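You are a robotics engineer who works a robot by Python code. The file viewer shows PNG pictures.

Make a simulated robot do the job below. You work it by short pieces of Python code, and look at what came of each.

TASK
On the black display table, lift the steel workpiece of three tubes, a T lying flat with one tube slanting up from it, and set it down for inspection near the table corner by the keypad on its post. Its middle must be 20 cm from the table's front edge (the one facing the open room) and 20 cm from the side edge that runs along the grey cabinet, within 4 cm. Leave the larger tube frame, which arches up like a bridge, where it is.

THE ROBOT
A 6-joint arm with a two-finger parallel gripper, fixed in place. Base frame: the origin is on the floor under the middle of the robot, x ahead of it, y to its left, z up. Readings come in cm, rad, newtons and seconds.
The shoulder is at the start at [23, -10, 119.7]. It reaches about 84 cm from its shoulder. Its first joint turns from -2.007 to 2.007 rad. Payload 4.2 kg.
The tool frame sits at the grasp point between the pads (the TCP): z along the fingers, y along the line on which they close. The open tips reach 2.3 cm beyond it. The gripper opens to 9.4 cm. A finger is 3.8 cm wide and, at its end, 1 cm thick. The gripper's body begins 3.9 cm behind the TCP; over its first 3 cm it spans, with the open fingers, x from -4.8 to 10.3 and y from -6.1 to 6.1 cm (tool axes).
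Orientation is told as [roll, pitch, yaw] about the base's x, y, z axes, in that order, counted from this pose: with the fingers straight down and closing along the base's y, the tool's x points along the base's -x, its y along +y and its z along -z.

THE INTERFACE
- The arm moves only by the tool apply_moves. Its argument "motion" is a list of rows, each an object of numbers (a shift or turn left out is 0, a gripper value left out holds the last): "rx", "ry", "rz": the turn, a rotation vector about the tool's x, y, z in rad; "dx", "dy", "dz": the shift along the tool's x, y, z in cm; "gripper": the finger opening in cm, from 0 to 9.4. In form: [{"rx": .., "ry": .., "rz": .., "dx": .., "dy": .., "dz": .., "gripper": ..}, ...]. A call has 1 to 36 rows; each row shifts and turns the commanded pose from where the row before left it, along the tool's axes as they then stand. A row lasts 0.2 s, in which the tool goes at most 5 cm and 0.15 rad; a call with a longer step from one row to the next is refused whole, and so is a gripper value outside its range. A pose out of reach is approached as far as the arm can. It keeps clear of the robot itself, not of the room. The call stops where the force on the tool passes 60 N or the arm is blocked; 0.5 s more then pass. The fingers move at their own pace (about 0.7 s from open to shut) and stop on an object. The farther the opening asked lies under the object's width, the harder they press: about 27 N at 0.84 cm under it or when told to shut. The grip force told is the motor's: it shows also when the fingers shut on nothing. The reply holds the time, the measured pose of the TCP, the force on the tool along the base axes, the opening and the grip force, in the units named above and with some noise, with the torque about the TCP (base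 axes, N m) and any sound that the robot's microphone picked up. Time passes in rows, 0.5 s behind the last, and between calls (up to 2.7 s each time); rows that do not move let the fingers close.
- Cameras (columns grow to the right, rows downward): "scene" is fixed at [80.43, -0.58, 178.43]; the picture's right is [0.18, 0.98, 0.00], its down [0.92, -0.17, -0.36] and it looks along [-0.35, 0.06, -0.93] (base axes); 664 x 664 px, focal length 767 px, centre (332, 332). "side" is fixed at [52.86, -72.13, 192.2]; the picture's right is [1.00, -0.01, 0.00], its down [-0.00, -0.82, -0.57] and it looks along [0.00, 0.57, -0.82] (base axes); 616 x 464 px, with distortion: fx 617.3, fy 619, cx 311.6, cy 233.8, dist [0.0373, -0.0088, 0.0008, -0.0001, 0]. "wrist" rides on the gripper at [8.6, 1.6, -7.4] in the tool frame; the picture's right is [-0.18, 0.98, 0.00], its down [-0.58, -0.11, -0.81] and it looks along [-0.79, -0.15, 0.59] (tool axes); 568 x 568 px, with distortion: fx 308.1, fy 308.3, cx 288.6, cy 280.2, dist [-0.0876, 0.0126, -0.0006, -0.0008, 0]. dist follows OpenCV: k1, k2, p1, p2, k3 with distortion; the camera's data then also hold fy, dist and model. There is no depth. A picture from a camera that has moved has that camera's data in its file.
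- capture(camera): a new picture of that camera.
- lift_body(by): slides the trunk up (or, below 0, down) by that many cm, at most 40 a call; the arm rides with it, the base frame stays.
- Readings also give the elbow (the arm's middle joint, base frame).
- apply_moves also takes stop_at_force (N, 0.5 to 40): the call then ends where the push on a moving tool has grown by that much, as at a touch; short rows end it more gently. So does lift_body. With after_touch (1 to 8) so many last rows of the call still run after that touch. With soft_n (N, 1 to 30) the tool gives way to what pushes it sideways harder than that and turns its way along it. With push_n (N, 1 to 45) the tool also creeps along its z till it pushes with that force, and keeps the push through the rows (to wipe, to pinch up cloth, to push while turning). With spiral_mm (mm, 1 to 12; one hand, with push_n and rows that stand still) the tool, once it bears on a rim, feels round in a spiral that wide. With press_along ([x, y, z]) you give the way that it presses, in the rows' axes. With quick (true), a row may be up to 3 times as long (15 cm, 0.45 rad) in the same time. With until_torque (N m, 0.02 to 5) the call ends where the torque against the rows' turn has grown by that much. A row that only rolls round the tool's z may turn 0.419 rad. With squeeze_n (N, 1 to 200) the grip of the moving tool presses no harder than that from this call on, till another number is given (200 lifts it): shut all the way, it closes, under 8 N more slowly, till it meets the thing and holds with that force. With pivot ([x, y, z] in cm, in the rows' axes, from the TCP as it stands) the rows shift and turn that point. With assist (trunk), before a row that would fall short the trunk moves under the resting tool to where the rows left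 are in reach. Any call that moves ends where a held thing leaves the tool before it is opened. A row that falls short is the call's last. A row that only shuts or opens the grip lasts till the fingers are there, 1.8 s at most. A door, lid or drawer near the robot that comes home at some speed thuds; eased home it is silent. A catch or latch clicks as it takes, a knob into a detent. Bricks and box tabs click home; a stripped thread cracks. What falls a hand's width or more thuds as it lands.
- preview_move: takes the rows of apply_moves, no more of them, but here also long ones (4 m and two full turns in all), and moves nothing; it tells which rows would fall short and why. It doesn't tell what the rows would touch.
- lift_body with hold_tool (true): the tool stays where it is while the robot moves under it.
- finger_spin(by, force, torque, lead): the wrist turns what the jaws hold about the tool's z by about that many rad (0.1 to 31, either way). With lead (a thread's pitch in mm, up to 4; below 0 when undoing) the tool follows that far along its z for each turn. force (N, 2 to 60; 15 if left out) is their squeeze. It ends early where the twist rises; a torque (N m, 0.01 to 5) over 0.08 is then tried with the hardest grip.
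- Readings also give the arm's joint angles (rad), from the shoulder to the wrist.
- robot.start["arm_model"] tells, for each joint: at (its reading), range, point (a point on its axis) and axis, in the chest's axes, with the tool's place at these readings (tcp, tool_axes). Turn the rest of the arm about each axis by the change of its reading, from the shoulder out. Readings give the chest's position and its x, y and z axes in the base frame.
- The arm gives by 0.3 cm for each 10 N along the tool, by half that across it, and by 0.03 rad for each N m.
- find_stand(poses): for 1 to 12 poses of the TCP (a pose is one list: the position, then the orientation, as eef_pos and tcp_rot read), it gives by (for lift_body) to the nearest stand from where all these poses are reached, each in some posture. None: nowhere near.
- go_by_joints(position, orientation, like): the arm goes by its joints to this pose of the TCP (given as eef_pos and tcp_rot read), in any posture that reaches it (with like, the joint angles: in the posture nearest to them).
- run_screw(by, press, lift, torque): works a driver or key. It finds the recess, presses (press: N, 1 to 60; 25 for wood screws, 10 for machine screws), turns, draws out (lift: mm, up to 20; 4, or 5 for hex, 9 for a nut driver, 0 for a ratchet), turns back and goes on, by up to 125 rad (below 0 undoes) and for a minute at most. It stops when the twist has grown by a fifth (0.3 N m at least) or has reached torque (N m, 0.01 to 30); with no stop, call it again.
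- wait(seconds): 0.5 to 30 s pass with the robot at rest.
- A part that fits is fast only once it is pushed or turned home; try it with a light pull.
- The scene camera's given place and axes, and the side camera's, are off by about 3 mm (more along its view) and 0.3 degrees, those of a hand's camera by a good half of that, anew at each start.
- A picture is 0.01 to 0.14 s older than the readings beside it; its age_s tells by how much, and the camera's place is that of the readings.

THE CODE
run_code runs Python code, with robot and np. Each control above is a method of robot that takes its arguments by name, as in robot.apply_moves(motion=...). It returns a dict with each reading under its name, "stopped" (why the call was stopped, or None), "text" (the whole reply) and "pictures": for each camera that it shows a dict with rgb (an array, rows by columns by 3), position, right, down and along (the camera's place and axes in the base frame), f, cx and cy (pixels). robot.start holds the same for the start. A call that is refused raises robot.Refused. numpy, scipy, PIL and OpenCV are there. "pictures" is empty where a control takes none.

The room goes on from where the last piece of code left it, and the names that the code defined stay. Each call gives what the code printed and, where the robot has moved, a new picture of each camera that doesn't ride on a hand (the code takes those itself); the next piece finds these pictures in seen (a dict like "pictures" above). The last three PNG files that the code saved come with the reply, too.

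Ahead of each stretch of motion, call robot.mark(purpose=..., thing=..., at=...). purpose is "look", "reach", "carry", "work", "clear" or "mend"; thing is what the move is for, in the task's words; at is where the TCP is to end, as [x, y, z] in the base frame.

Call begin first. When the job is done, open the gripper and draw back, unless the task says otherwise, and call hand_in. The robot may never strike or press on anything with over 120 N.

Request:
begin()

```text
The code runs in /workdir/runs/start0.
clock: 0.0
eef_pos: [25.25, 43.5, 98.79]
tcp_rot: [0.001, -0.001, 0.001]
force: [-0.5, 0.0, 0.1]
ft_torque: [-0.02, -0.01, 0.0]
gripper_width: 9.39
gripper_force: 0.1
joint angles: [-1.529, 0.937, 0.0, 1.485, 0.0, 0.717, 1.529]
elbow: [24.38, 20.46, 137.36]
trunk travel left (down, up): [-79.2, 19.8]
chest position: [22.87, -0.06, 119.79]
chest axes: [[1.0, -0.0002, 0.0], [0.0002, 1.0, 0.0], [0.0, 0.0, 1.0]]
at 0 s; pictures: scene, side
```

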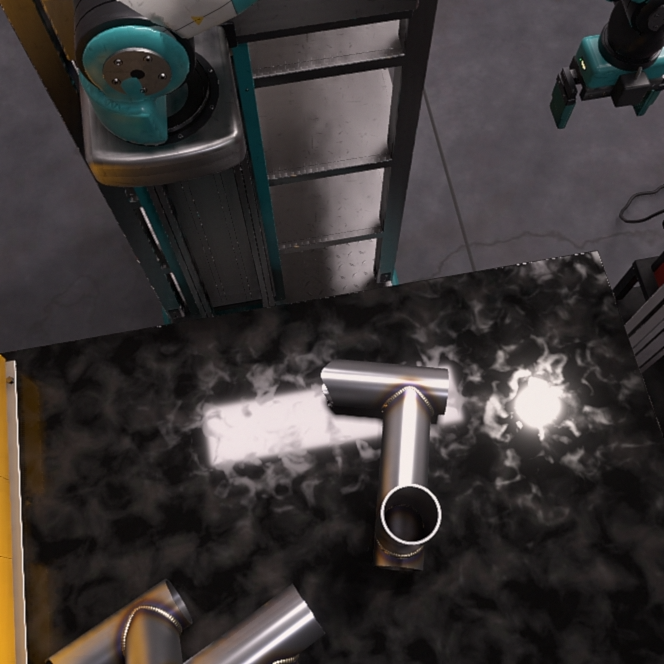

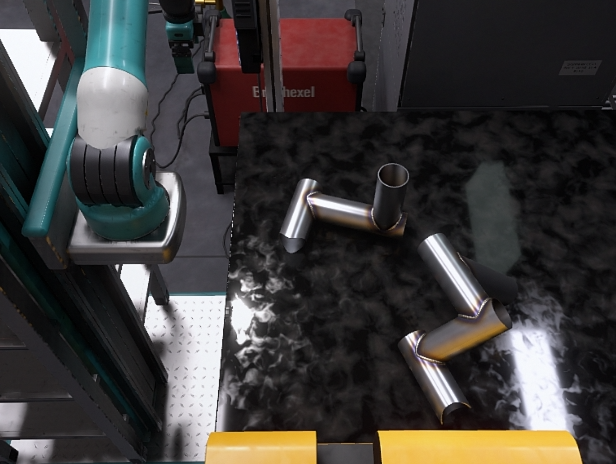

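```python
from PIL import Image
import cv2
print(robot.start.keys())
print(robot.start['text'])
print(robot.start['arm_model'])
P={}
for c in ['scene','side','wrist']:
    r=robot.capture(camera=c)
    P[c]=r['pictures'][c]
    print(c,{k:v for k,v in P[c].items() if k!='rgb'})
    im=Image.fromarray(P[c]['rgb']); im.save(f'{c}0_raw.png')
for c in ['scene','side','wrist']:
    im=Image.fromarray(P[c]['rgb']); im.resize((im.width*2,im.height*2),Image.LANCZOS).save(f'{c}0.png')
```

```text
dict_keys(['stopped', 'text', 'clock', 'eef_pos', 'tcp_rot', 'force', 'ft_torque', 'gripper_width', 'gripper_force', 'joint angles', 'elbow', 'trunk travel left (down, up)', 'chest position', 'chest axes', 'pictures', 'arm_model'])
clock: 0.0
eef_pos: [25.25, 43.5, 98.79]
tcp_rot: [0.001, -0.001, 0.001]
force: [-0.5, 0.0, 0.1]
ft_torque: [-0.02, -0.01, 0.0]
gripper_width: 9.39
gripper_force: 0.1
joint angles: [-1.529, 0.937, 0.0, 1.485, 0.0, 0.717, 1.529]
elbow: [24.38, 20.46, 137.36]
trunk travel left (down, up): [-79.2, 19.8]
chest position: [22.87, -0.06, 119.79]
chest axes: [[1.0, -0.0002, 0.0], [0.0002, 1.0, 0.0], [0.0, 0.0, 1.0]]
{'at': [-1.52926, 0.93811, 0.0, 1.4858, 0.0, 0.71733, 1.52926], 'range': [[-1.95477, 1.95477], [-0.31416, 2.70526], [0.0, 0.0], [0.03491, 2.56563], [-1.46608, 1.46608], [-2.00713, 2.00713], [-3.00197, 3.00197]], 'point': [[0.0, -10.0, -9.99], [0.0, -10.0, 0.01], [0.35, -1.55, 6.21], [1.26, 20.34, 17.75], [2.01, 38.47, 2.51], [2.22, 43.47, -3.22], [2.22, 43.47, -10.22]], 'axis': [[0.0, 0.0, -1.0], [-0.9991, 0.0415, 0.0], [0.0, 0.0, 0.0], [-0.9991, 0.0415, 0.0], [-0.0313, -0.7527, -0.6577], [-0.9991, 0.0415, 0.0], [0.0, 0.0003, -1.0]], 'slides': [False, False, False, False, False, False, False], 'tcp': [2.22, 43.47, -20.92], 'tool_axes': [[-1.0, 0.0, 0.0],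 [0.0, 1.0, 0.0003], [0.0, 0.0003, -1.0]]}
scene {'position': array([ 80.43,  -0.58, 178.43]), 'right': array([0.1792, 0.9838, 0.    ]), 'down': array([ 0.9194, -0.1675, -0.356 ]), 'along': array([-0.3502,  0.0638, -0.9345]), 'f': 767.0, 'cx': 332.0, 'cy': 332.0, 'age_s': 0.046}
side {'position': array([ 52.86, -72.13, 192.2 ]), 'right': array([ 1.    , -0.0058,  0.    ]), 'down': array([-0.0047, -0.8235, -0.5672]), 'along': array([ 0.0033,  0.5672, -0.8236]), 'f': 617.3, 'cx': 311.6, 'cy': 233.8, 'fy': 619.0, 'dist': array([ 0.0373, -0.0088,  0.0008, -0.0001,  0.    ]), 'model': 'radial', 'age_s': 0.042}
wrist {'position': array([ 16.58,  45.12, 106.34]), 'right': array([ 0.1836,  0.983 , -0.0015]), 'down': array([ 0.5815, -0.1073,  0.8064]), 'along': array([ 0.7926, -0.149 , -0.5914]), 'f': 308.1, 'cx': 288.6, 'cy': 280.2, 'fy': 308.3, 'dist': array([-0.0876,  0.0126, -0.0006, -0.0008,  0.    ]), 'model': 'radial', 'age_s': 0.035}
at 0 s; pictures: scene0.png, side0.png, wrist0.png
```

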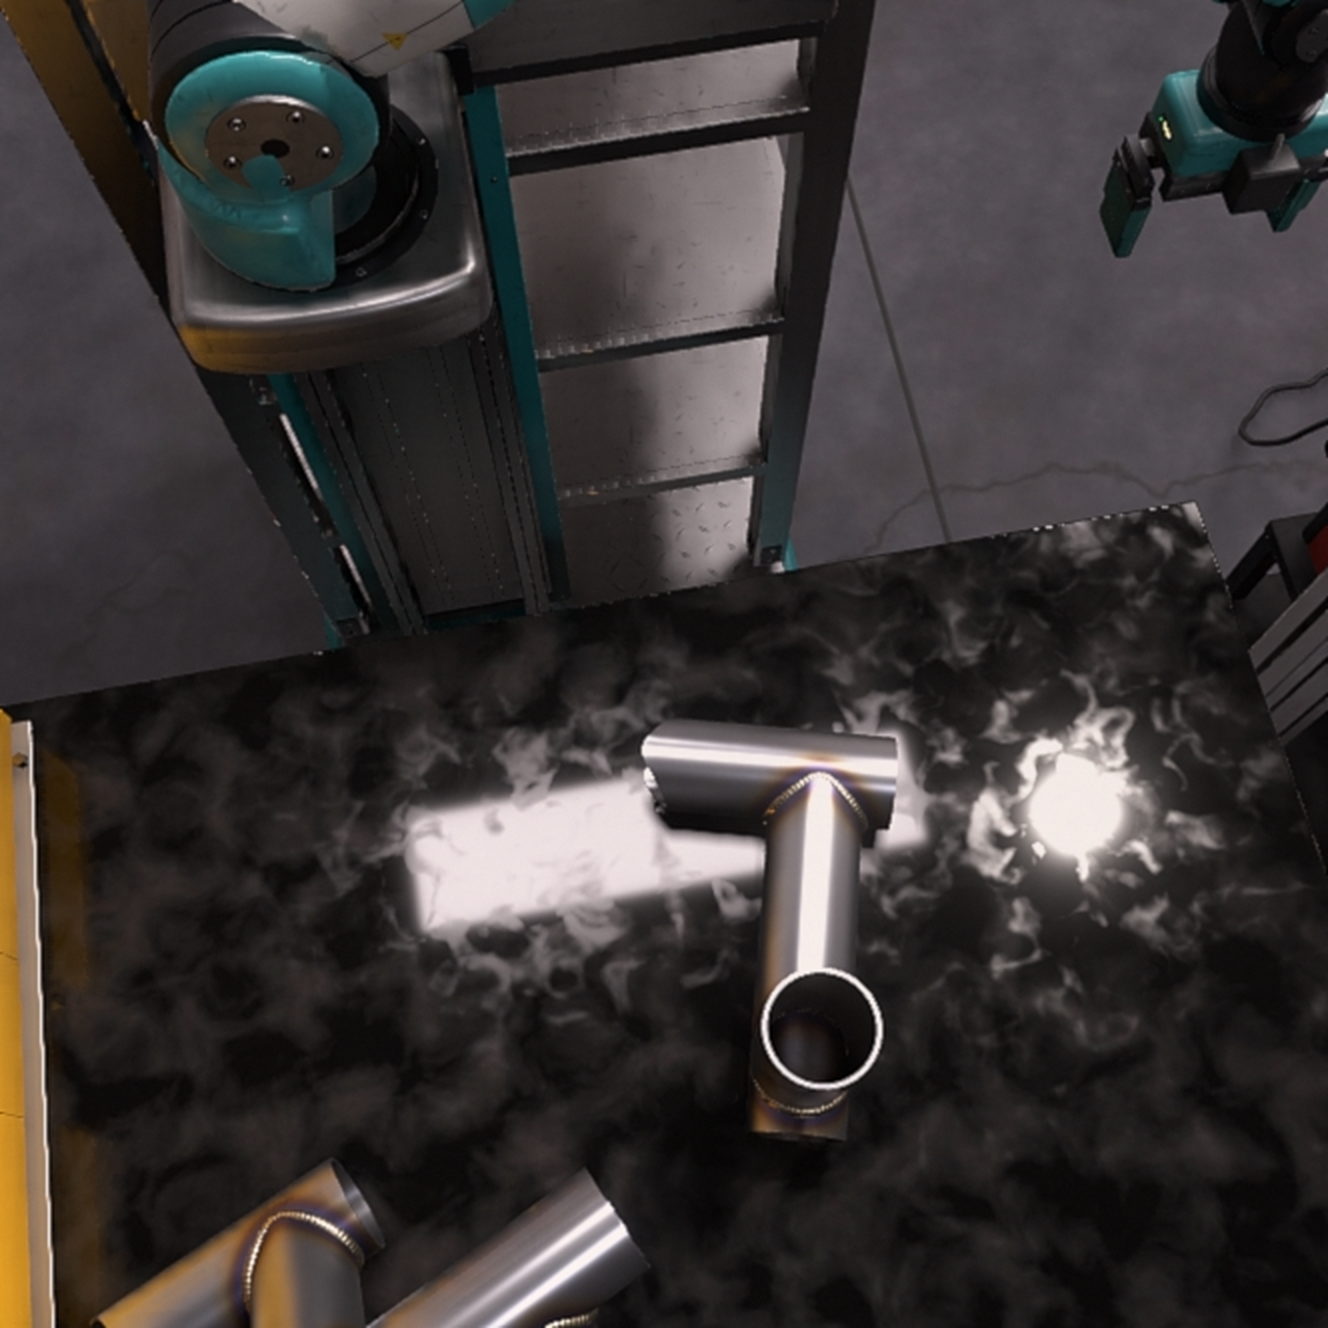

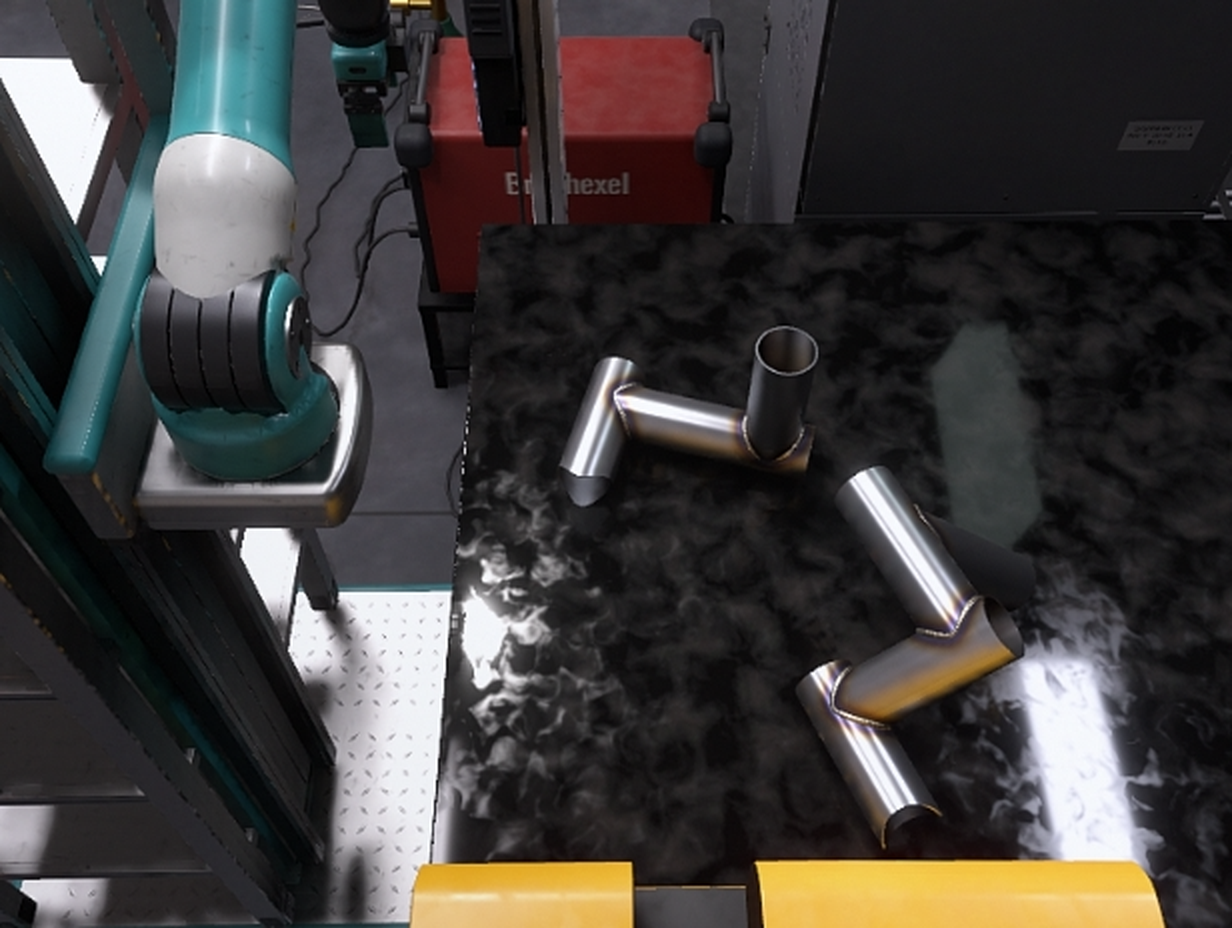

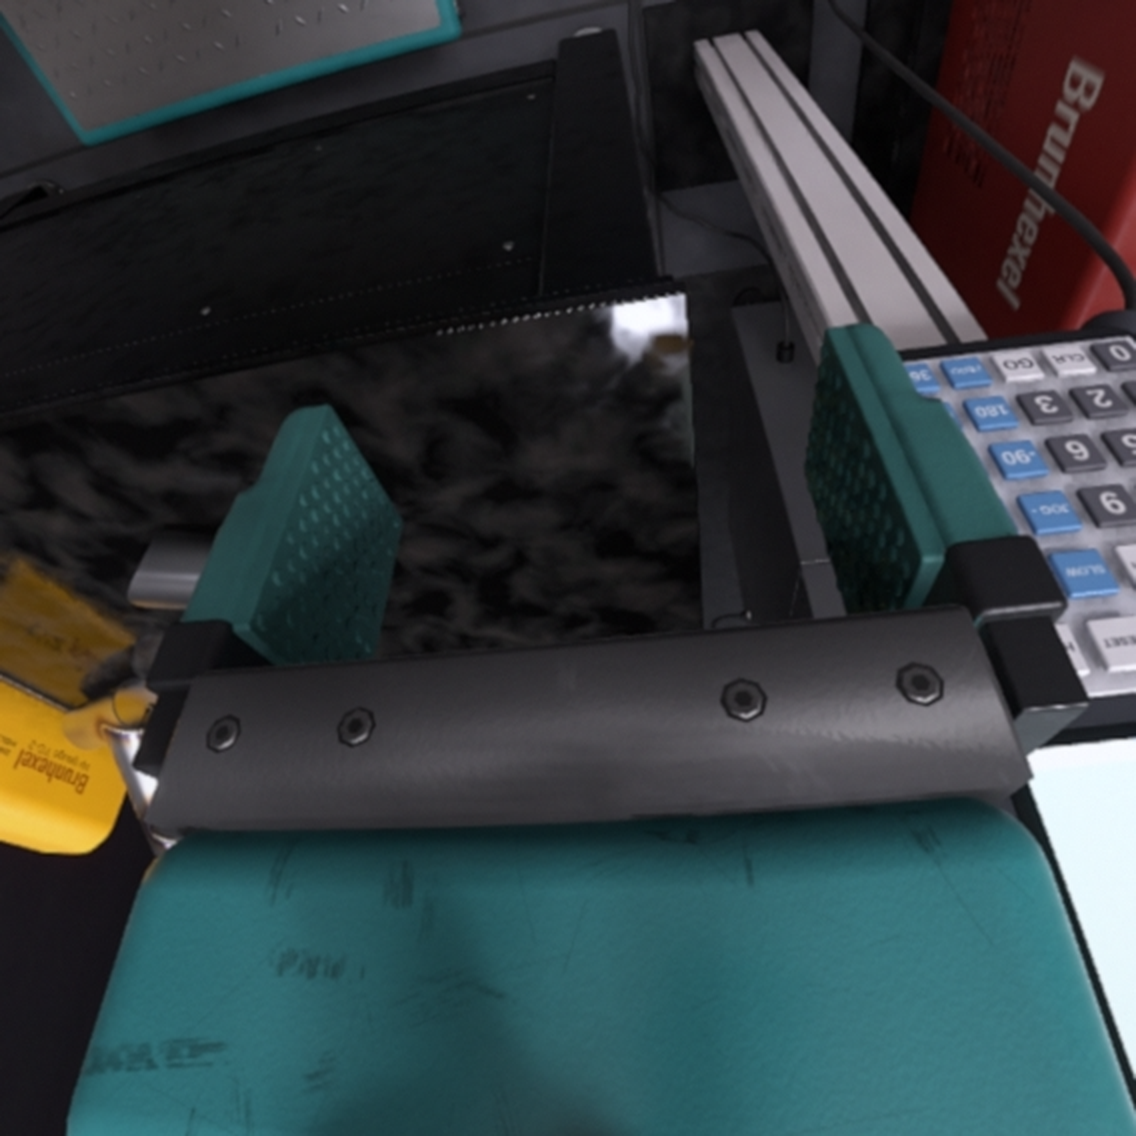

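```python
def K(p): return np.array([[p['f'],0,p['cx']],[0,p.get('fy',p['f']),p['cy']],[0,0,1.]])
def Rm(p): return np.array([p['right'],p['down'],p['along']])
def ray(p,u,v):
    d=p.get('dist',np.zeros(5))
    xy=cv2.undistortPoints(np.array([[[u,v]]],float),K(p),np.array(d,float))[0,0]
    w=Rm(p).T@np.array([xy[0],xy[1],1]); return np.array(p['position'],float),w/np.linalg.norm(w)
def proj(p,X):
    X=np.atleast_2d(np.array(X,float)); Xc=(X-p['position'])@Rm(p).T
    d=p.get('dist',np.zeros(5))
    return cv2.projectPoints(Xc,np.zeros(3),np.zeros(3),K(p),np.array(d,float))[0][:,0]
def tri(obs):
    A=np.zeros((3,3));b=np.zeros(3)
    for p,u,v in obs:
        o,d=ray(p,u,v);M=np.eye(3)-np.outer(d,d);A+=M;b+=M@o
    X=np.linalg.solve(A,b)
    return X,[np.round(proj(p,X)[0]-[u,v],1) for p,u,v in obs]
def onz(p,u,v,z):
    o,d=ray(p,u,v);return o+d*(z-o[2])/d[2]
sc,si,wr=P['scene'],P['side'],P['wrist']
print(tri([(sc,598,251),(si,241,113),(wr,342.5,147)]))
print(tri([(sc,598,251),(si,241,113)]))
print('top',tri([(sc,411,514),(si,393,175)]))
def crop(p,x0,y0,x1,y1,s,name,gam=0.7,pts=None,step=10):
    a=p['rgb'][y0:y1,x0:x1].astype(float)/255
    a=(a**gam*255).astype(np.uint8)
    a=cv2.resize(a,None,fx=s,fy=s,interpolation=cv2.INTER_CUBIC)
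    for x in range((x0//step+1)*step,x1,step):
        X=int((x-x0+.5)*s); cv2.line(a,(X,0),(X,8),(0,255,0),1)
        if x%(2*step)==0: cv2.putText(a,str(x),(X-12,22),0,0.4,(0,255,0),1)
    for y in range((y0//step+1)*step,y1,step):
        Y=int((y-y0+.5)*s); cv2.line(a,(0,Y),(8,Y),(0,255,0),1)
        if y%(2*step)==0: cv2.putText(a,str(y),(10,Y+4),0,0.4,(0,255,0),1)
    if pts is not None:
        for u,v in pts:
            cv2.circle(a,(int((u-x0+.5)*s),int((v-y0+.5)*s)),1,(255,0,0),-1)
    Image.fromarray(a).save(name)
crop(sc,300,340,480,590,5,'a.png')
crop(si,265,145,435,270,7,'b.png')
crop(si,150,0,420,150,5,'c.png')
```

```text
(array([35.39665071, 47.86598455, 74.826131  ]), [array([-3.5, -2.8]), array([ 2.4, -0.3]), array([ 2.6, -1.5])])
(array([34.77414819, 49.35893142, 72.94057027]), [array([ 0.7, -2.3]), array([1.1, 0.9])])
top (array([70.57815257, 10.00306669, 93.85529171]), [array([ 0.7, -4.2]), array([2.1, 0.9])])
at 0 s; pictures: a.png, b.png, c.png
```

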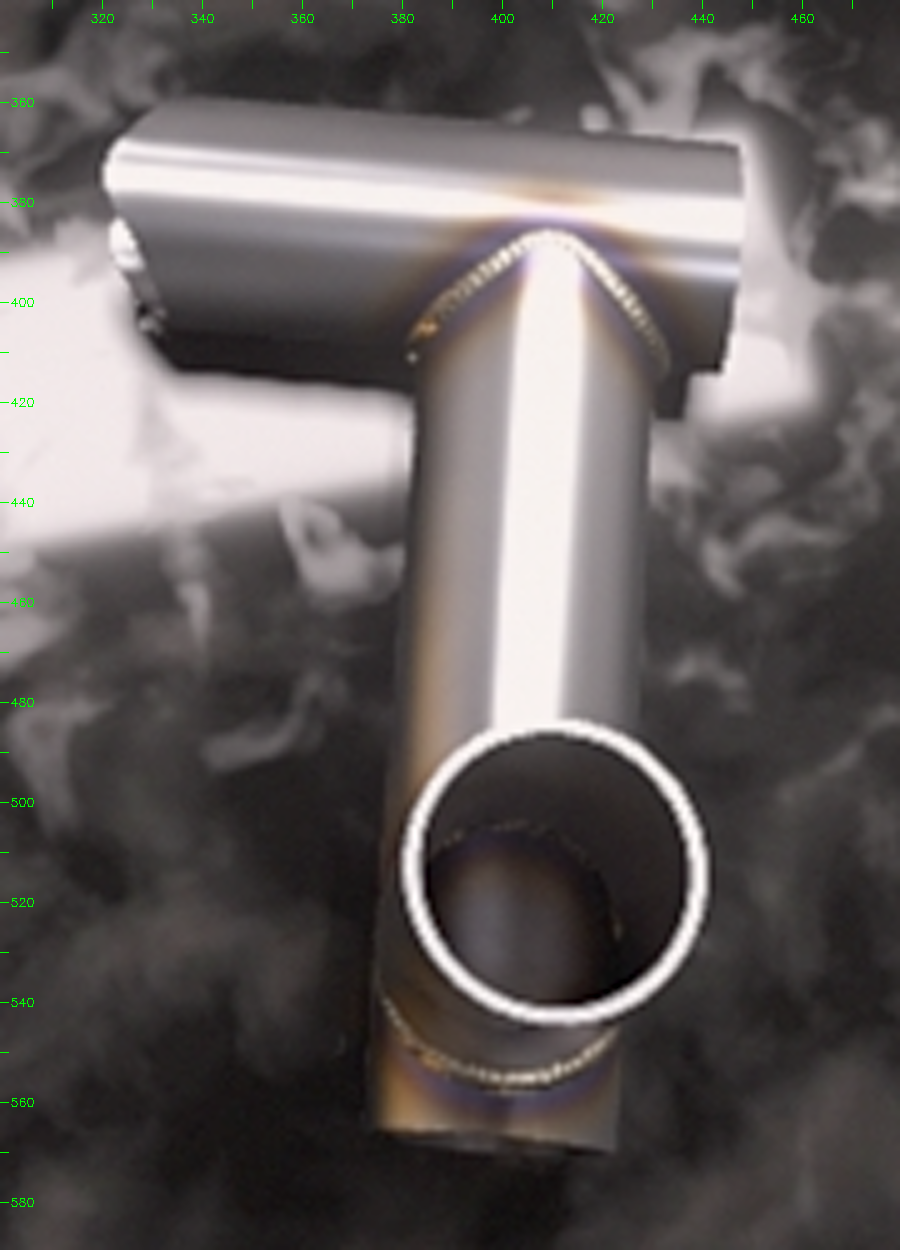

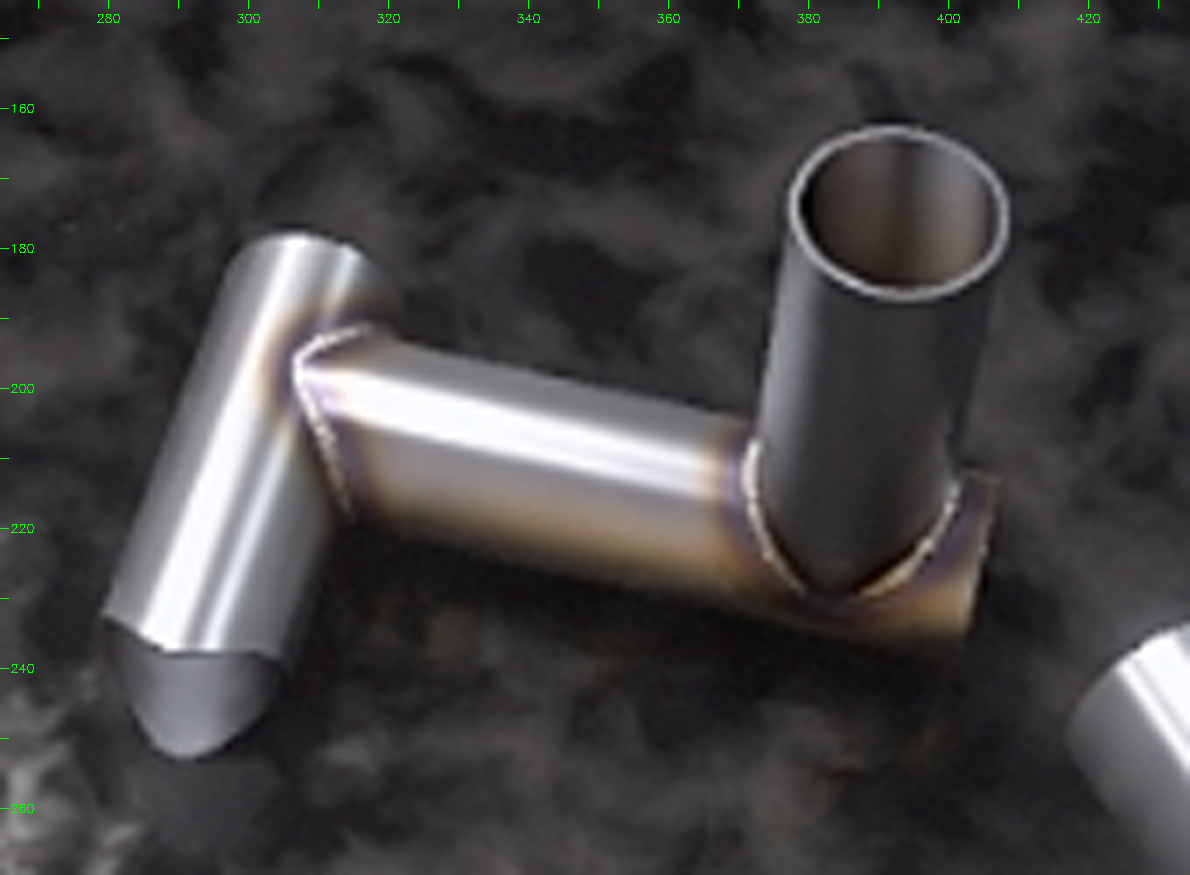

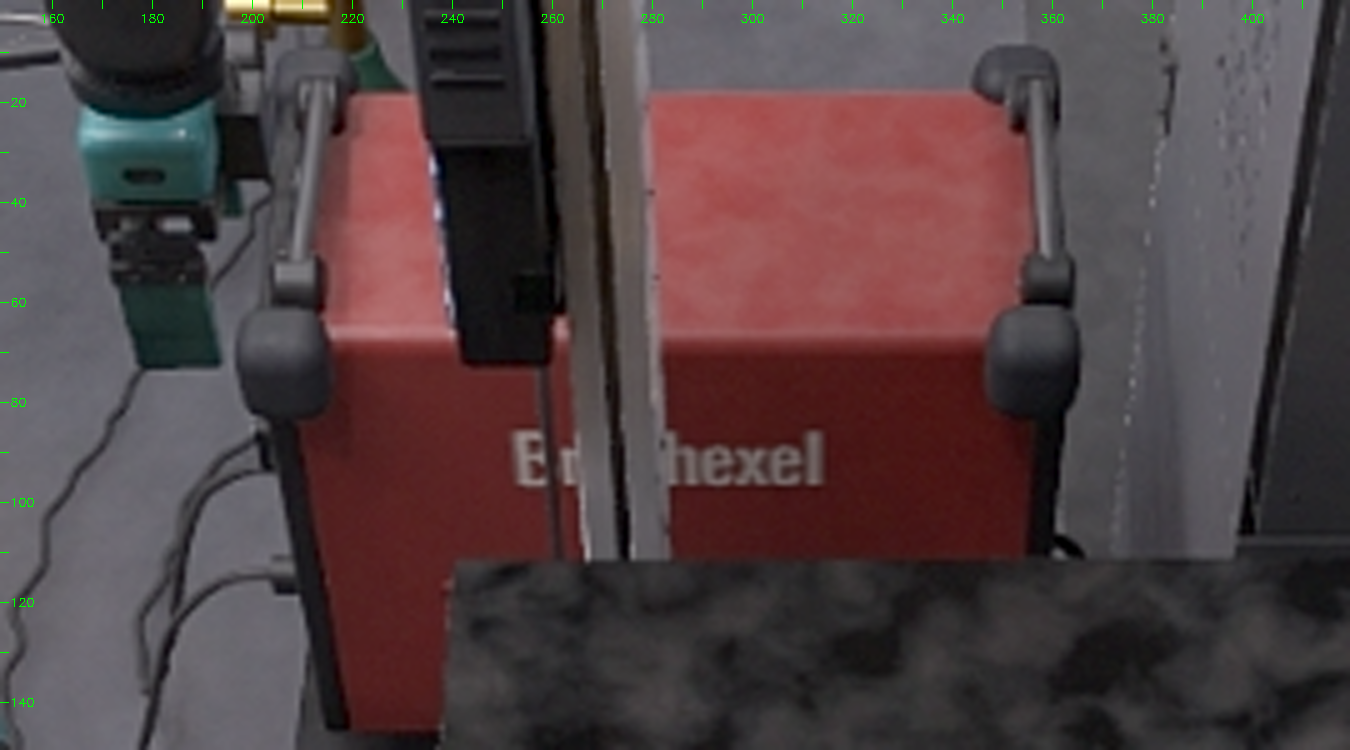

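```python
tips=np.array([[25.25+a,43.5+b,96.49] for a in(-1.9,1.9) for b in (-5.7,-4.7,4.7,5.7)])
for p in (sc,si,wr): print(np.round(proj(p,tips),1).tolist())
crop(sc,530,40,664,160,8,'a.png',pts=proj(sc,tips))
crop(sc,540,220,664,380,7,'b.png',gam=.5)
crop(wr,100,110,568,350,3,'c.png',pts=proj(wr,tips),step=20)
```

```text
[[545.3, 101.6], [552.7, 100.5], [622.6, 89.8], [630.0, 88.6], [553.5, 125.9], [561.1, 124.8], [631.8, 113.7], [639.3, 112.6]]
[[179.2, 74.9], [179.7, 71.9], [184.2, 44.9], [184.6, 42.2], [195.9, 74.9], [196.4, 71.9], [200.2, 44.9], [200.6, 42.2]]
[[143.2, 201.3], [165.2, 197.2], [408.2, 158.9], [436.5, 155.2], [184.0, 260.0], [202.6, 257.6], [398.7, 233.1], [421.2, 230.5]]
at 0 s; pictures: a.png, b.png, c.png
```

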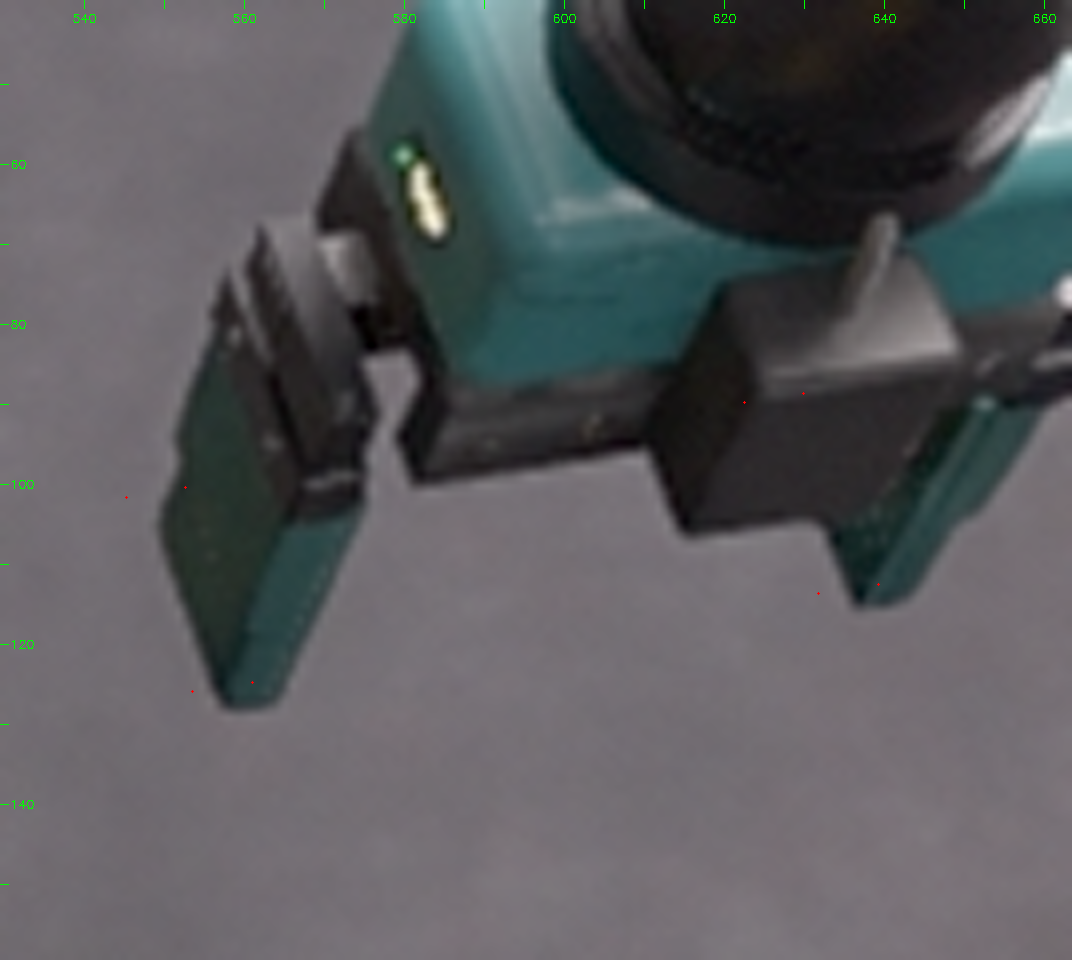

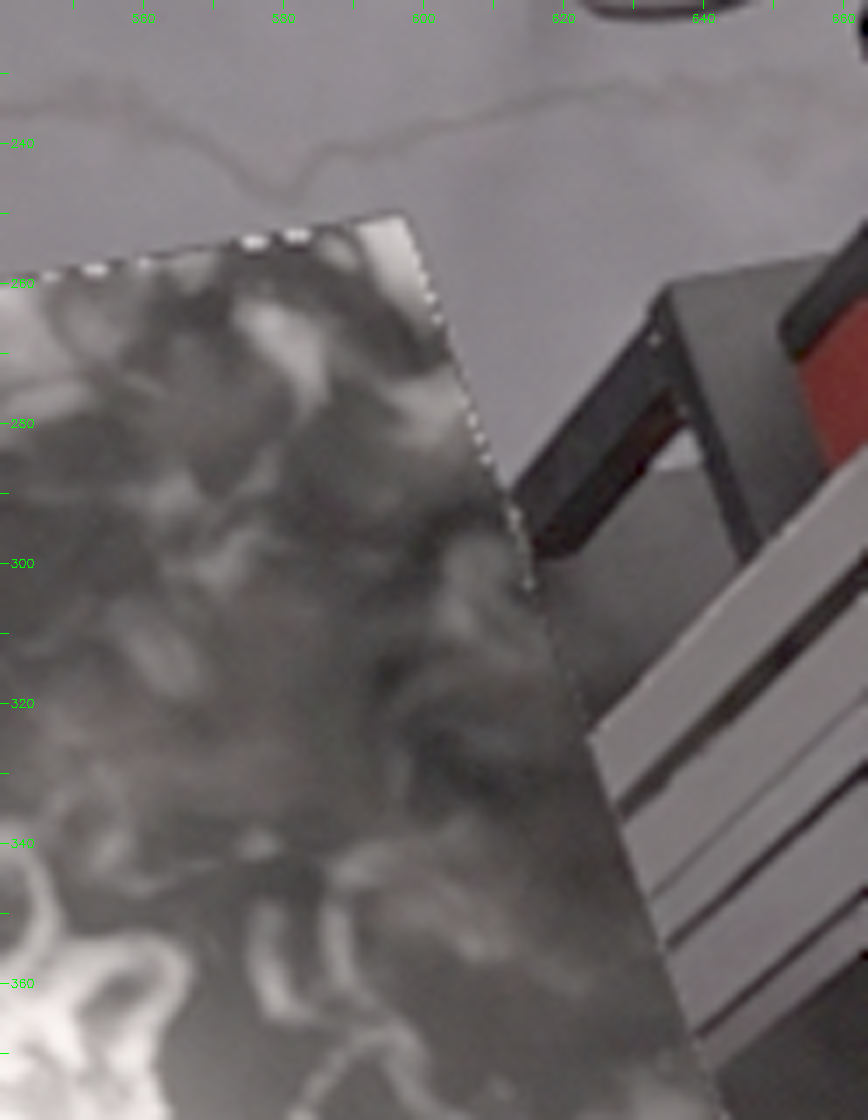

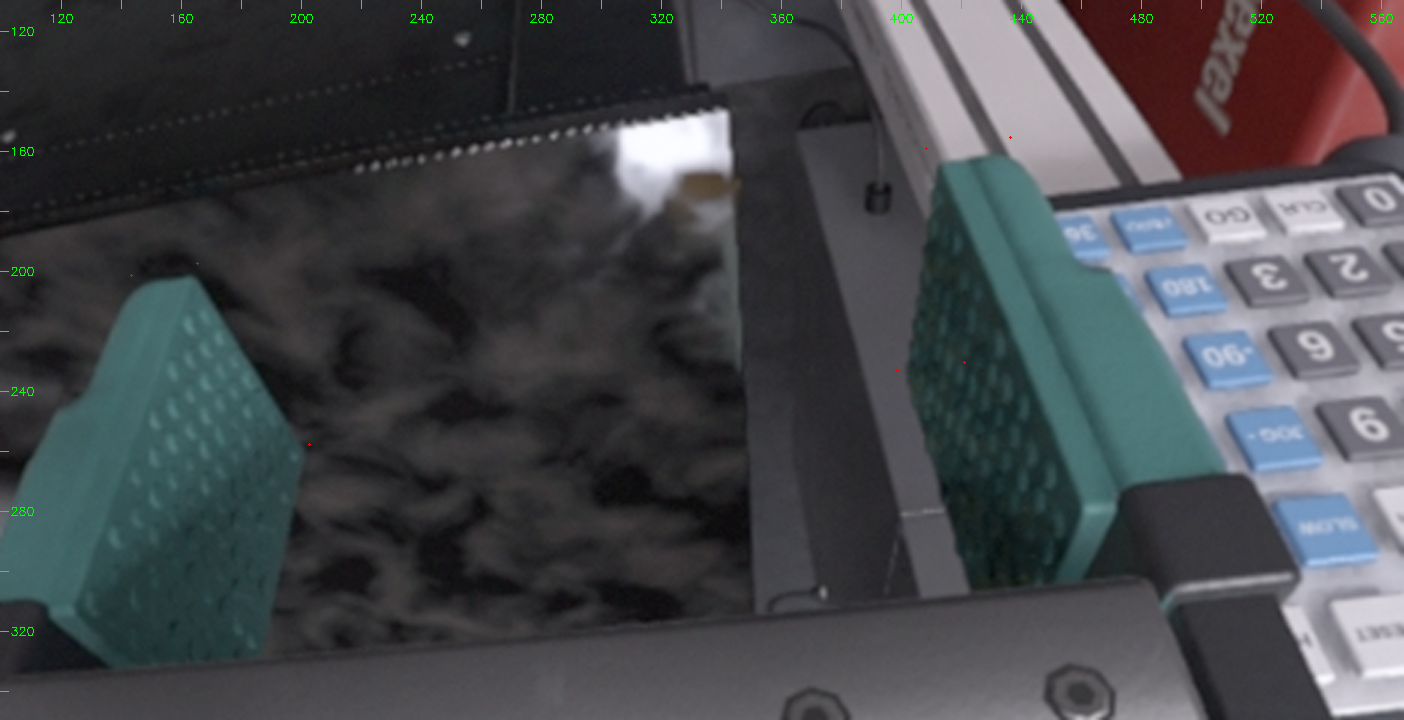

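```python
from scipy.optimize import least_squares
from scipy.spatial.transform import Rotation as Rot
def adj(p,v):
    q=dict(p); R=Rot.from_rotvec(v[3:6]).as_matrix()
    q['position']=np.array(p['position'])+v[:3]
    for k in('right','down','along'): q[k]=R@np.array(p[k])
    return q
def linedist(o,d,a,e):
    n=np.cross(d,e);n/=np.linalg.norm(n);return abs((o-a)@n)
def model(m):
    # junction x,y; yaw; r; stem len; cross +; cross -; upright pos; top xyz ; table z
    jx,jy,yaw,r,L,cp,cm,s,tx,ty,tz,zt=m
    J=np.array([jx,jy,zt+r]);e=np.array([np.cos(yaw),np.sin(yaw),0]);n=np.array([-np.sin(yaw),np.cos(yaw),0])
    B=J+s*e;T=np.array([tx,ty,tz]);u=(T-B)/np.linalg.norm(T-B)
    return J,e,n,B,T,u,r
def res(v):
    c=[adj(sc,v[0:6]),adj(si,v[6:12]),adj(wr,v[12:18])]
    cx,cy,ty=v[18:21];m=v[21:];zt=m[-1]
    R=[]
    for i,k in enumerate((1,1,.6)):
        R+=list(v[6*i:6*i+3]/(0.3*k))+list(v[6*i+3:6*i+6]/(0.004*k))
    for ci,X,uv,s in [(0,(27.15,37.8),(556.8,128.3),1.5),(0,(27.15,38.8),(564,127.3),1.5),(0,(23.35,37.8),(549,104.5),1.5),(0,(27.15,48.2),(636.3,115.5),1.5),(0,(27.15,49.2),(643,114.5),1.5),
        (1,(23.35,37.8),(177,73),1),(1,(27.15,37.8),(193.5,72.7),1),
        (2,(23.35,38.8),(164,201.5),4),(2,(23.35,48.2),(413,163.5),4),(2,(27.15,38.8),(200.5,260),4),(2,(27.15,48.2),(402,234),4)]:
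        R+=list((proj(c[ci],[*X,96.49])[0]-uv)/s)
    C=np.array([cx,cy,zt])
    for ci,uv in [(0,(597.2,250)),(1,(240.7,111.7)),(2,(342,146))]:
        R+=list((proj(c[ci],C)[0]-uv)/0.7)
    ex=np.array([np.cos(ty),np.sin(ty),0]);ey=np.array([-np.sin(ty),np.cos(ty),0])
    for ci,uv in [(0,(545,259)),(0,(20,349.5)),(0,(160,325.5)),(1,(216,420)),(1,(232,220)),(2,(220,166))]:
        R.append((onz(c[ci],*uv,zt)-C)@ex/0.2)
    for ci,uv in [(0,(615,302)),(0,(640,370)),(1,(350,111.5)),(2,(350.5,310))]:
        R.append((onz(c[ci],*uv,zt)-C)@ey/0.2)
    J,e,n,B,T,u,r=model(m)
    for ci,uv,a,dv in [(0,(340,359.3),J,n),(0,(446,368.5),J,n),(0,(441,414),J,n),(0,(382.5,425),J,e),(0,(373,560),J,e),(0,(429.5,428),J,e),(0,(427,482),J,e),(0,(423,565),J,e),
        (1,(297,185),J,n),(1,(279.7,232),J,n),(1,(305,240),J,n),(1,(320,192.5),J,e),(1,(370,204.5),J,e),(1,(385,236),J,e),
        (1,(376,182),B,u),(1,(372.7,204),B,u),(1,(406,187),B,u),(1,(402,210),B,u)]:
        R.append((linedist(*ray(c[ci],*uv),a,dv)-r)/0.12)
    def ring(ci,uv,c0,ax):
        o,d=ray(c[ci],*uv);X=o+d*((c0-o)@ax)/(d@ax);return (np.linalg.norm(X-c0)-r)/0.1
    for ci,uv in [(0,(380,512)),(0,(441.5,514)),(0,(410,483)),(0,(411,544.5)),(1,(377,174)),(1,(408.7,176)),(1,(392,162.3)),(1,(394,187.5))]:
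        R.append(ring(ci,uv,T,u))
    up=np.array([0,0,r])
    R.append((proj(c[0],J+m[4]*e+up)[0][1]-567)/1)
    R.append((proj(c[1],J+m[4]*e+up)[0][0]-406.5)/1)
    R.append((proj(c[0],J+m[5]*n+up)[0][0]-448)/1)
    R.append((proj(c[0],J-m[6]*n+up)[0][0]-320.5)/1)
    R+=list((proj(c[1],J-m[6]*n+up)[0]-(290,237.5))/1.5)
    R.append(((T-B)@n)/1.0)
    return np.array(R)
v0=np.r_[np.zeros(18),35.4,48,0, 52,13,-.25,3.2,24,5,12,19,70.5,10,94,75]
s=least_squares(res,v0);v=s.x
np.set_printoptions(suppress=True,precision=3,linewidth=150)
print(v[:18].reshape(3,6));print(v[18:21]);print(v[21:]);print(s.fun.round(1))
print(np.sqrt(np.diag(np.linalg.inv(s.jac.T@s.jac)))[18:])
sc2,si2=adj(sc,v[:6]),adj(si,v[6:12]); CAL=v.copy()
M=v[21:].copy();J,e,n,B,T,u,r=model(M);print(J,e,B,T,u,np.linalg.norm(T-B))
def cyl(a,b,r,N=24,k=2):
    ax=(b-a)/np.linalg.norm(b-a);p=np.cross(ax,[.3,.5,.1]);p/=np.linalg.norm(p);q=np.cross(ax,p)
    return np.array([a+(b-a)*t+r*(np.cos(h)*p+np.sin(h)*q) for t in np.linspace(0,1,k) for h in np.linspace(0,2*np.pi,N,endpoint=False)])
W=np.vstack([cyl(J-M[6]*n,J+M[5]*n,r,60,3),cyl(J,J+M[4]*e,r,60,3),cyl(B,T,r,60,3)])
crop(sc,300,340,480,590,5,'a.png',pts=proj(sc2,W))
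crop(si,265,145,435,270,7,'b.png',pts=proj(si2,W))
```

```text
[[-0.242 -0.139 -0.086 -0.004  0.004 -0.002]
 [ 0.169 -0.043  0.004 -0.002 -0.003 -0.   ]
 [-0.01  -0.015 -0.136  0.001 -0.     0.001]]
[35.282 47.573  0.002]
[52.192 14.537 -0.277  3.18  23.624  4.935 11.98  19.015 70.467  9.18  94.797 74.895]
[-0.8 -0.5 -0.3 -1.1  1.  -0.6  0.6 -0.1  0.  -0.5 -0.8 -0.  -0.1 -0.1 -0.8  0.3 -0.1  0.4  0.4  0.   0.7 -0.1  0.  -0.3 -0.2  0.2  0.3  0.  -0.1
  0.   0.2  0.4  0.1 -0.5 -1.  -0.6  0.4 -0.1 -0.7  0.3 -0.4 -0.1  0.   0.   0.4 -0.   0.1 -0.1  0.1  0.2 -0.2 -0.4 -0.   1.  -0.2 -0.4 -0.4 -0.3
 -1.  -0.2 -0.5 -0.7 -0.5 -0.3 -1.  -1.4 -2.3  1.  -0.8 -0.3  0.1  0.4 -0.6  0.8  0.7  1.4  0.3  0.7  0.6  0.4  1.2  1.4 -0.   0.  -0.   0.  -0.7
 -0.2 -0.2]
[0.095 0.101 0.003 0.121 0.129 0.005 0.023 0.129 0.155 0.155 0.156 0.126 0.151 0.218 0.159]
[52.192 14.537 78.075] [ 0.962 -0.273  0.   ] [70.483  9.339 78.075] [70.467  9.18  94.797] [-0.001 -0.009  1.   ] 16.722677860915656
at 0 s; pictures: a.png, b.png
```

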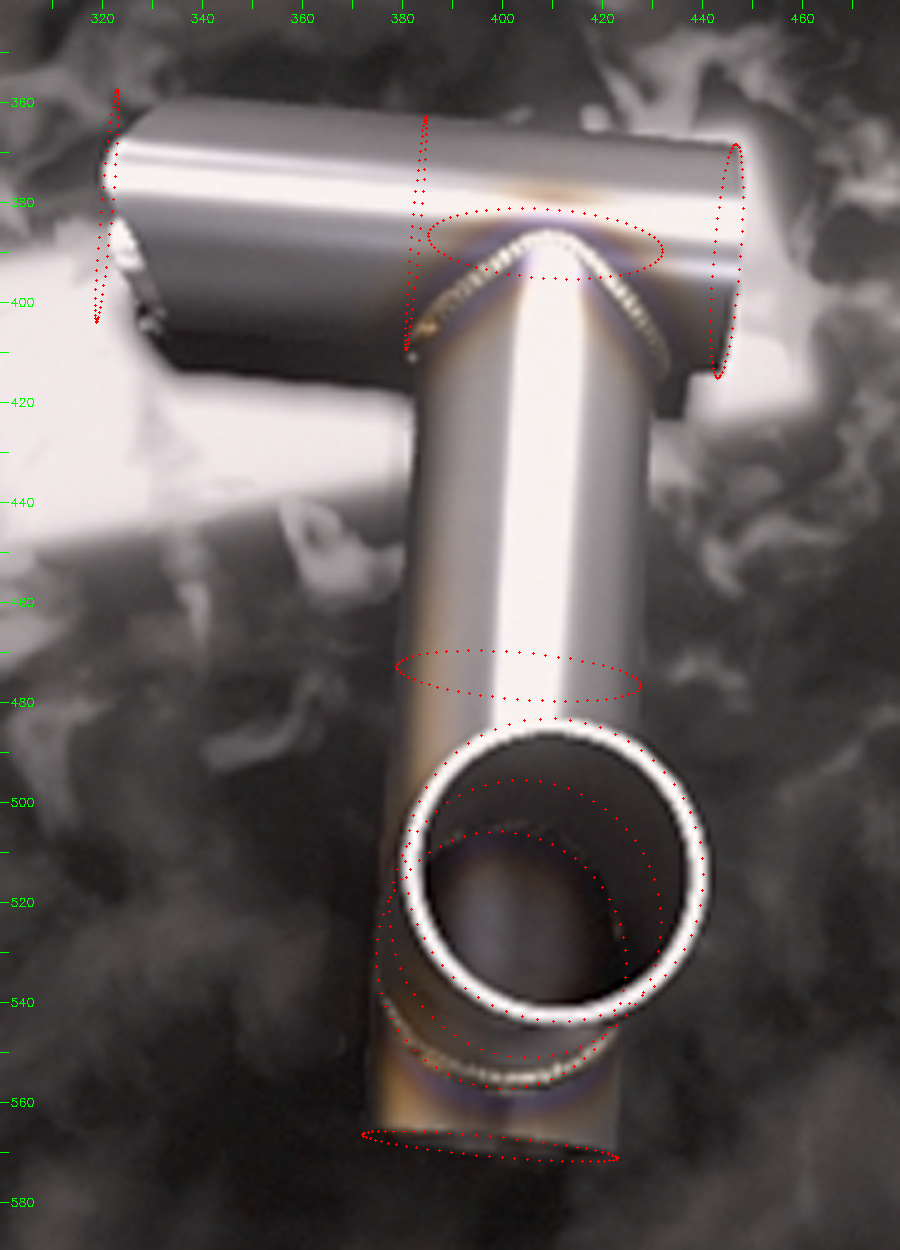

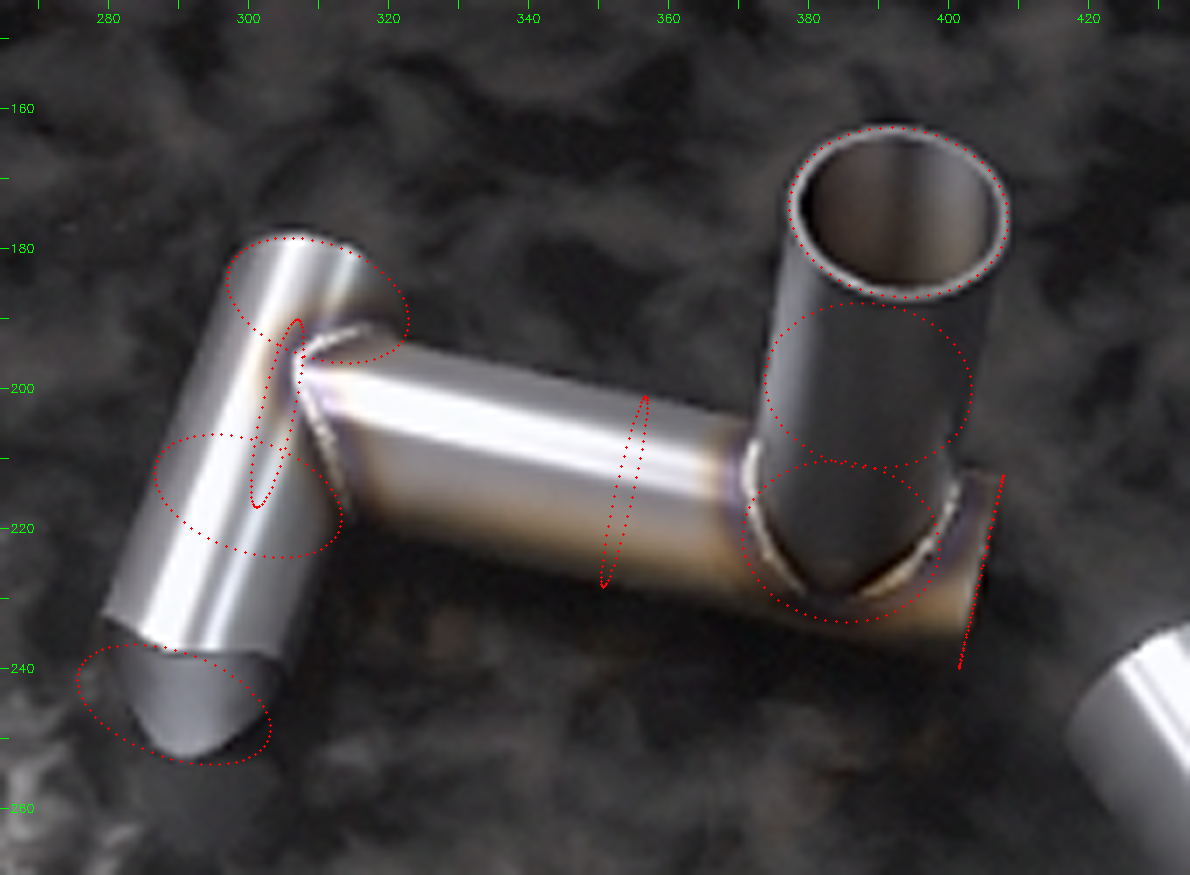

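```python
def avg(c,N=8):
    ps=[robot.capture(camera=c)['pictures'][c] for i in range(N)]
    q=dict(ps[0]);q['rgb']=np.mean([p['rgb'] for p in ps],0).astype(np.uint8);return q
sia=avg('side');sca=avg('scene')
crop(sia,380,215,540,440,5,'a.png',gam=.55)
crop(sca,30,560,350,664,4,'b.png',gam=.55)
print('frame weld', tri([(sc2,146,606),(si2,416,353)]))
print('frame end',tri([(sc2,309,608),(si2,428,236)]))
# keypad lower edge & post
for y in (48,50,52,54):
    for uv in [(242,72),(259,72),(235,29),(266,110),(283,110)]:
        o,d=ray(si2,*uv);print(y,uv,o+d*(y-o[1])/d[1])
for uv in [(450,177),(568,168),(515,375),(568,545)]:
    o,d=ray(wr,*uv);print(uv,o+d*(36.5-o[0])/d[0])
```

```text
frame weld (array([ 73.867, -23.06 ,  79.561]), [array([-0.5,  1.8]), array([-1. , -0.3])])
frame end (array([77.391, -3.097, 90.335]), [array([ 0.7, -4.1]), array([2.1, 0.7])])
48 (242, 72) [36.779 48.    87.952]
48 (259, 72) [41.    48.    87.954]
48 (235, 29) [ 36.315  48.    100.602]
48 (266, 110) [41.989 48.    75.084]
48 (283, 110) [46.51  48.    75.078]
50 (242, 72) [36.509 50.    86.217]
50 (259, 72) [40.8   50.    86.219]
50 (235, 29) [36.036 50.    99.078]
50 (266, 110) [41.805 50.    73.135]
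50 (283, 110) [46.402 50.    73.129]
52 (242, 72) [36.238 52.    84.482]
52 (259, 72) [40.6   52.    84.484]
52 (235, 29) [35.758 52.    97.553]
52 (266, 110) [41.622 52.    71.186]
52 (283, 110) [46.293 52.    71.179]
54 (242, 72) [35.968 54.    82.747]
54 (259, 72) [40.4   54.    82.749]
54 (235, 29) [35.48  54.    96.029]
54 (266, 110) [41.438 54.    69.237]
54 (283, 110) [46.185 54.    69.23 ]
(450, 177) [36.5   57.287 81.206]
(568, 168) [36.5   68.374 81.895]
(515, 375) [ 36.5    55.439 100.52 ]
(568, 545) [ 36.5    54.976 108.951]
at 0 s; pictures: a.png, b.png
```

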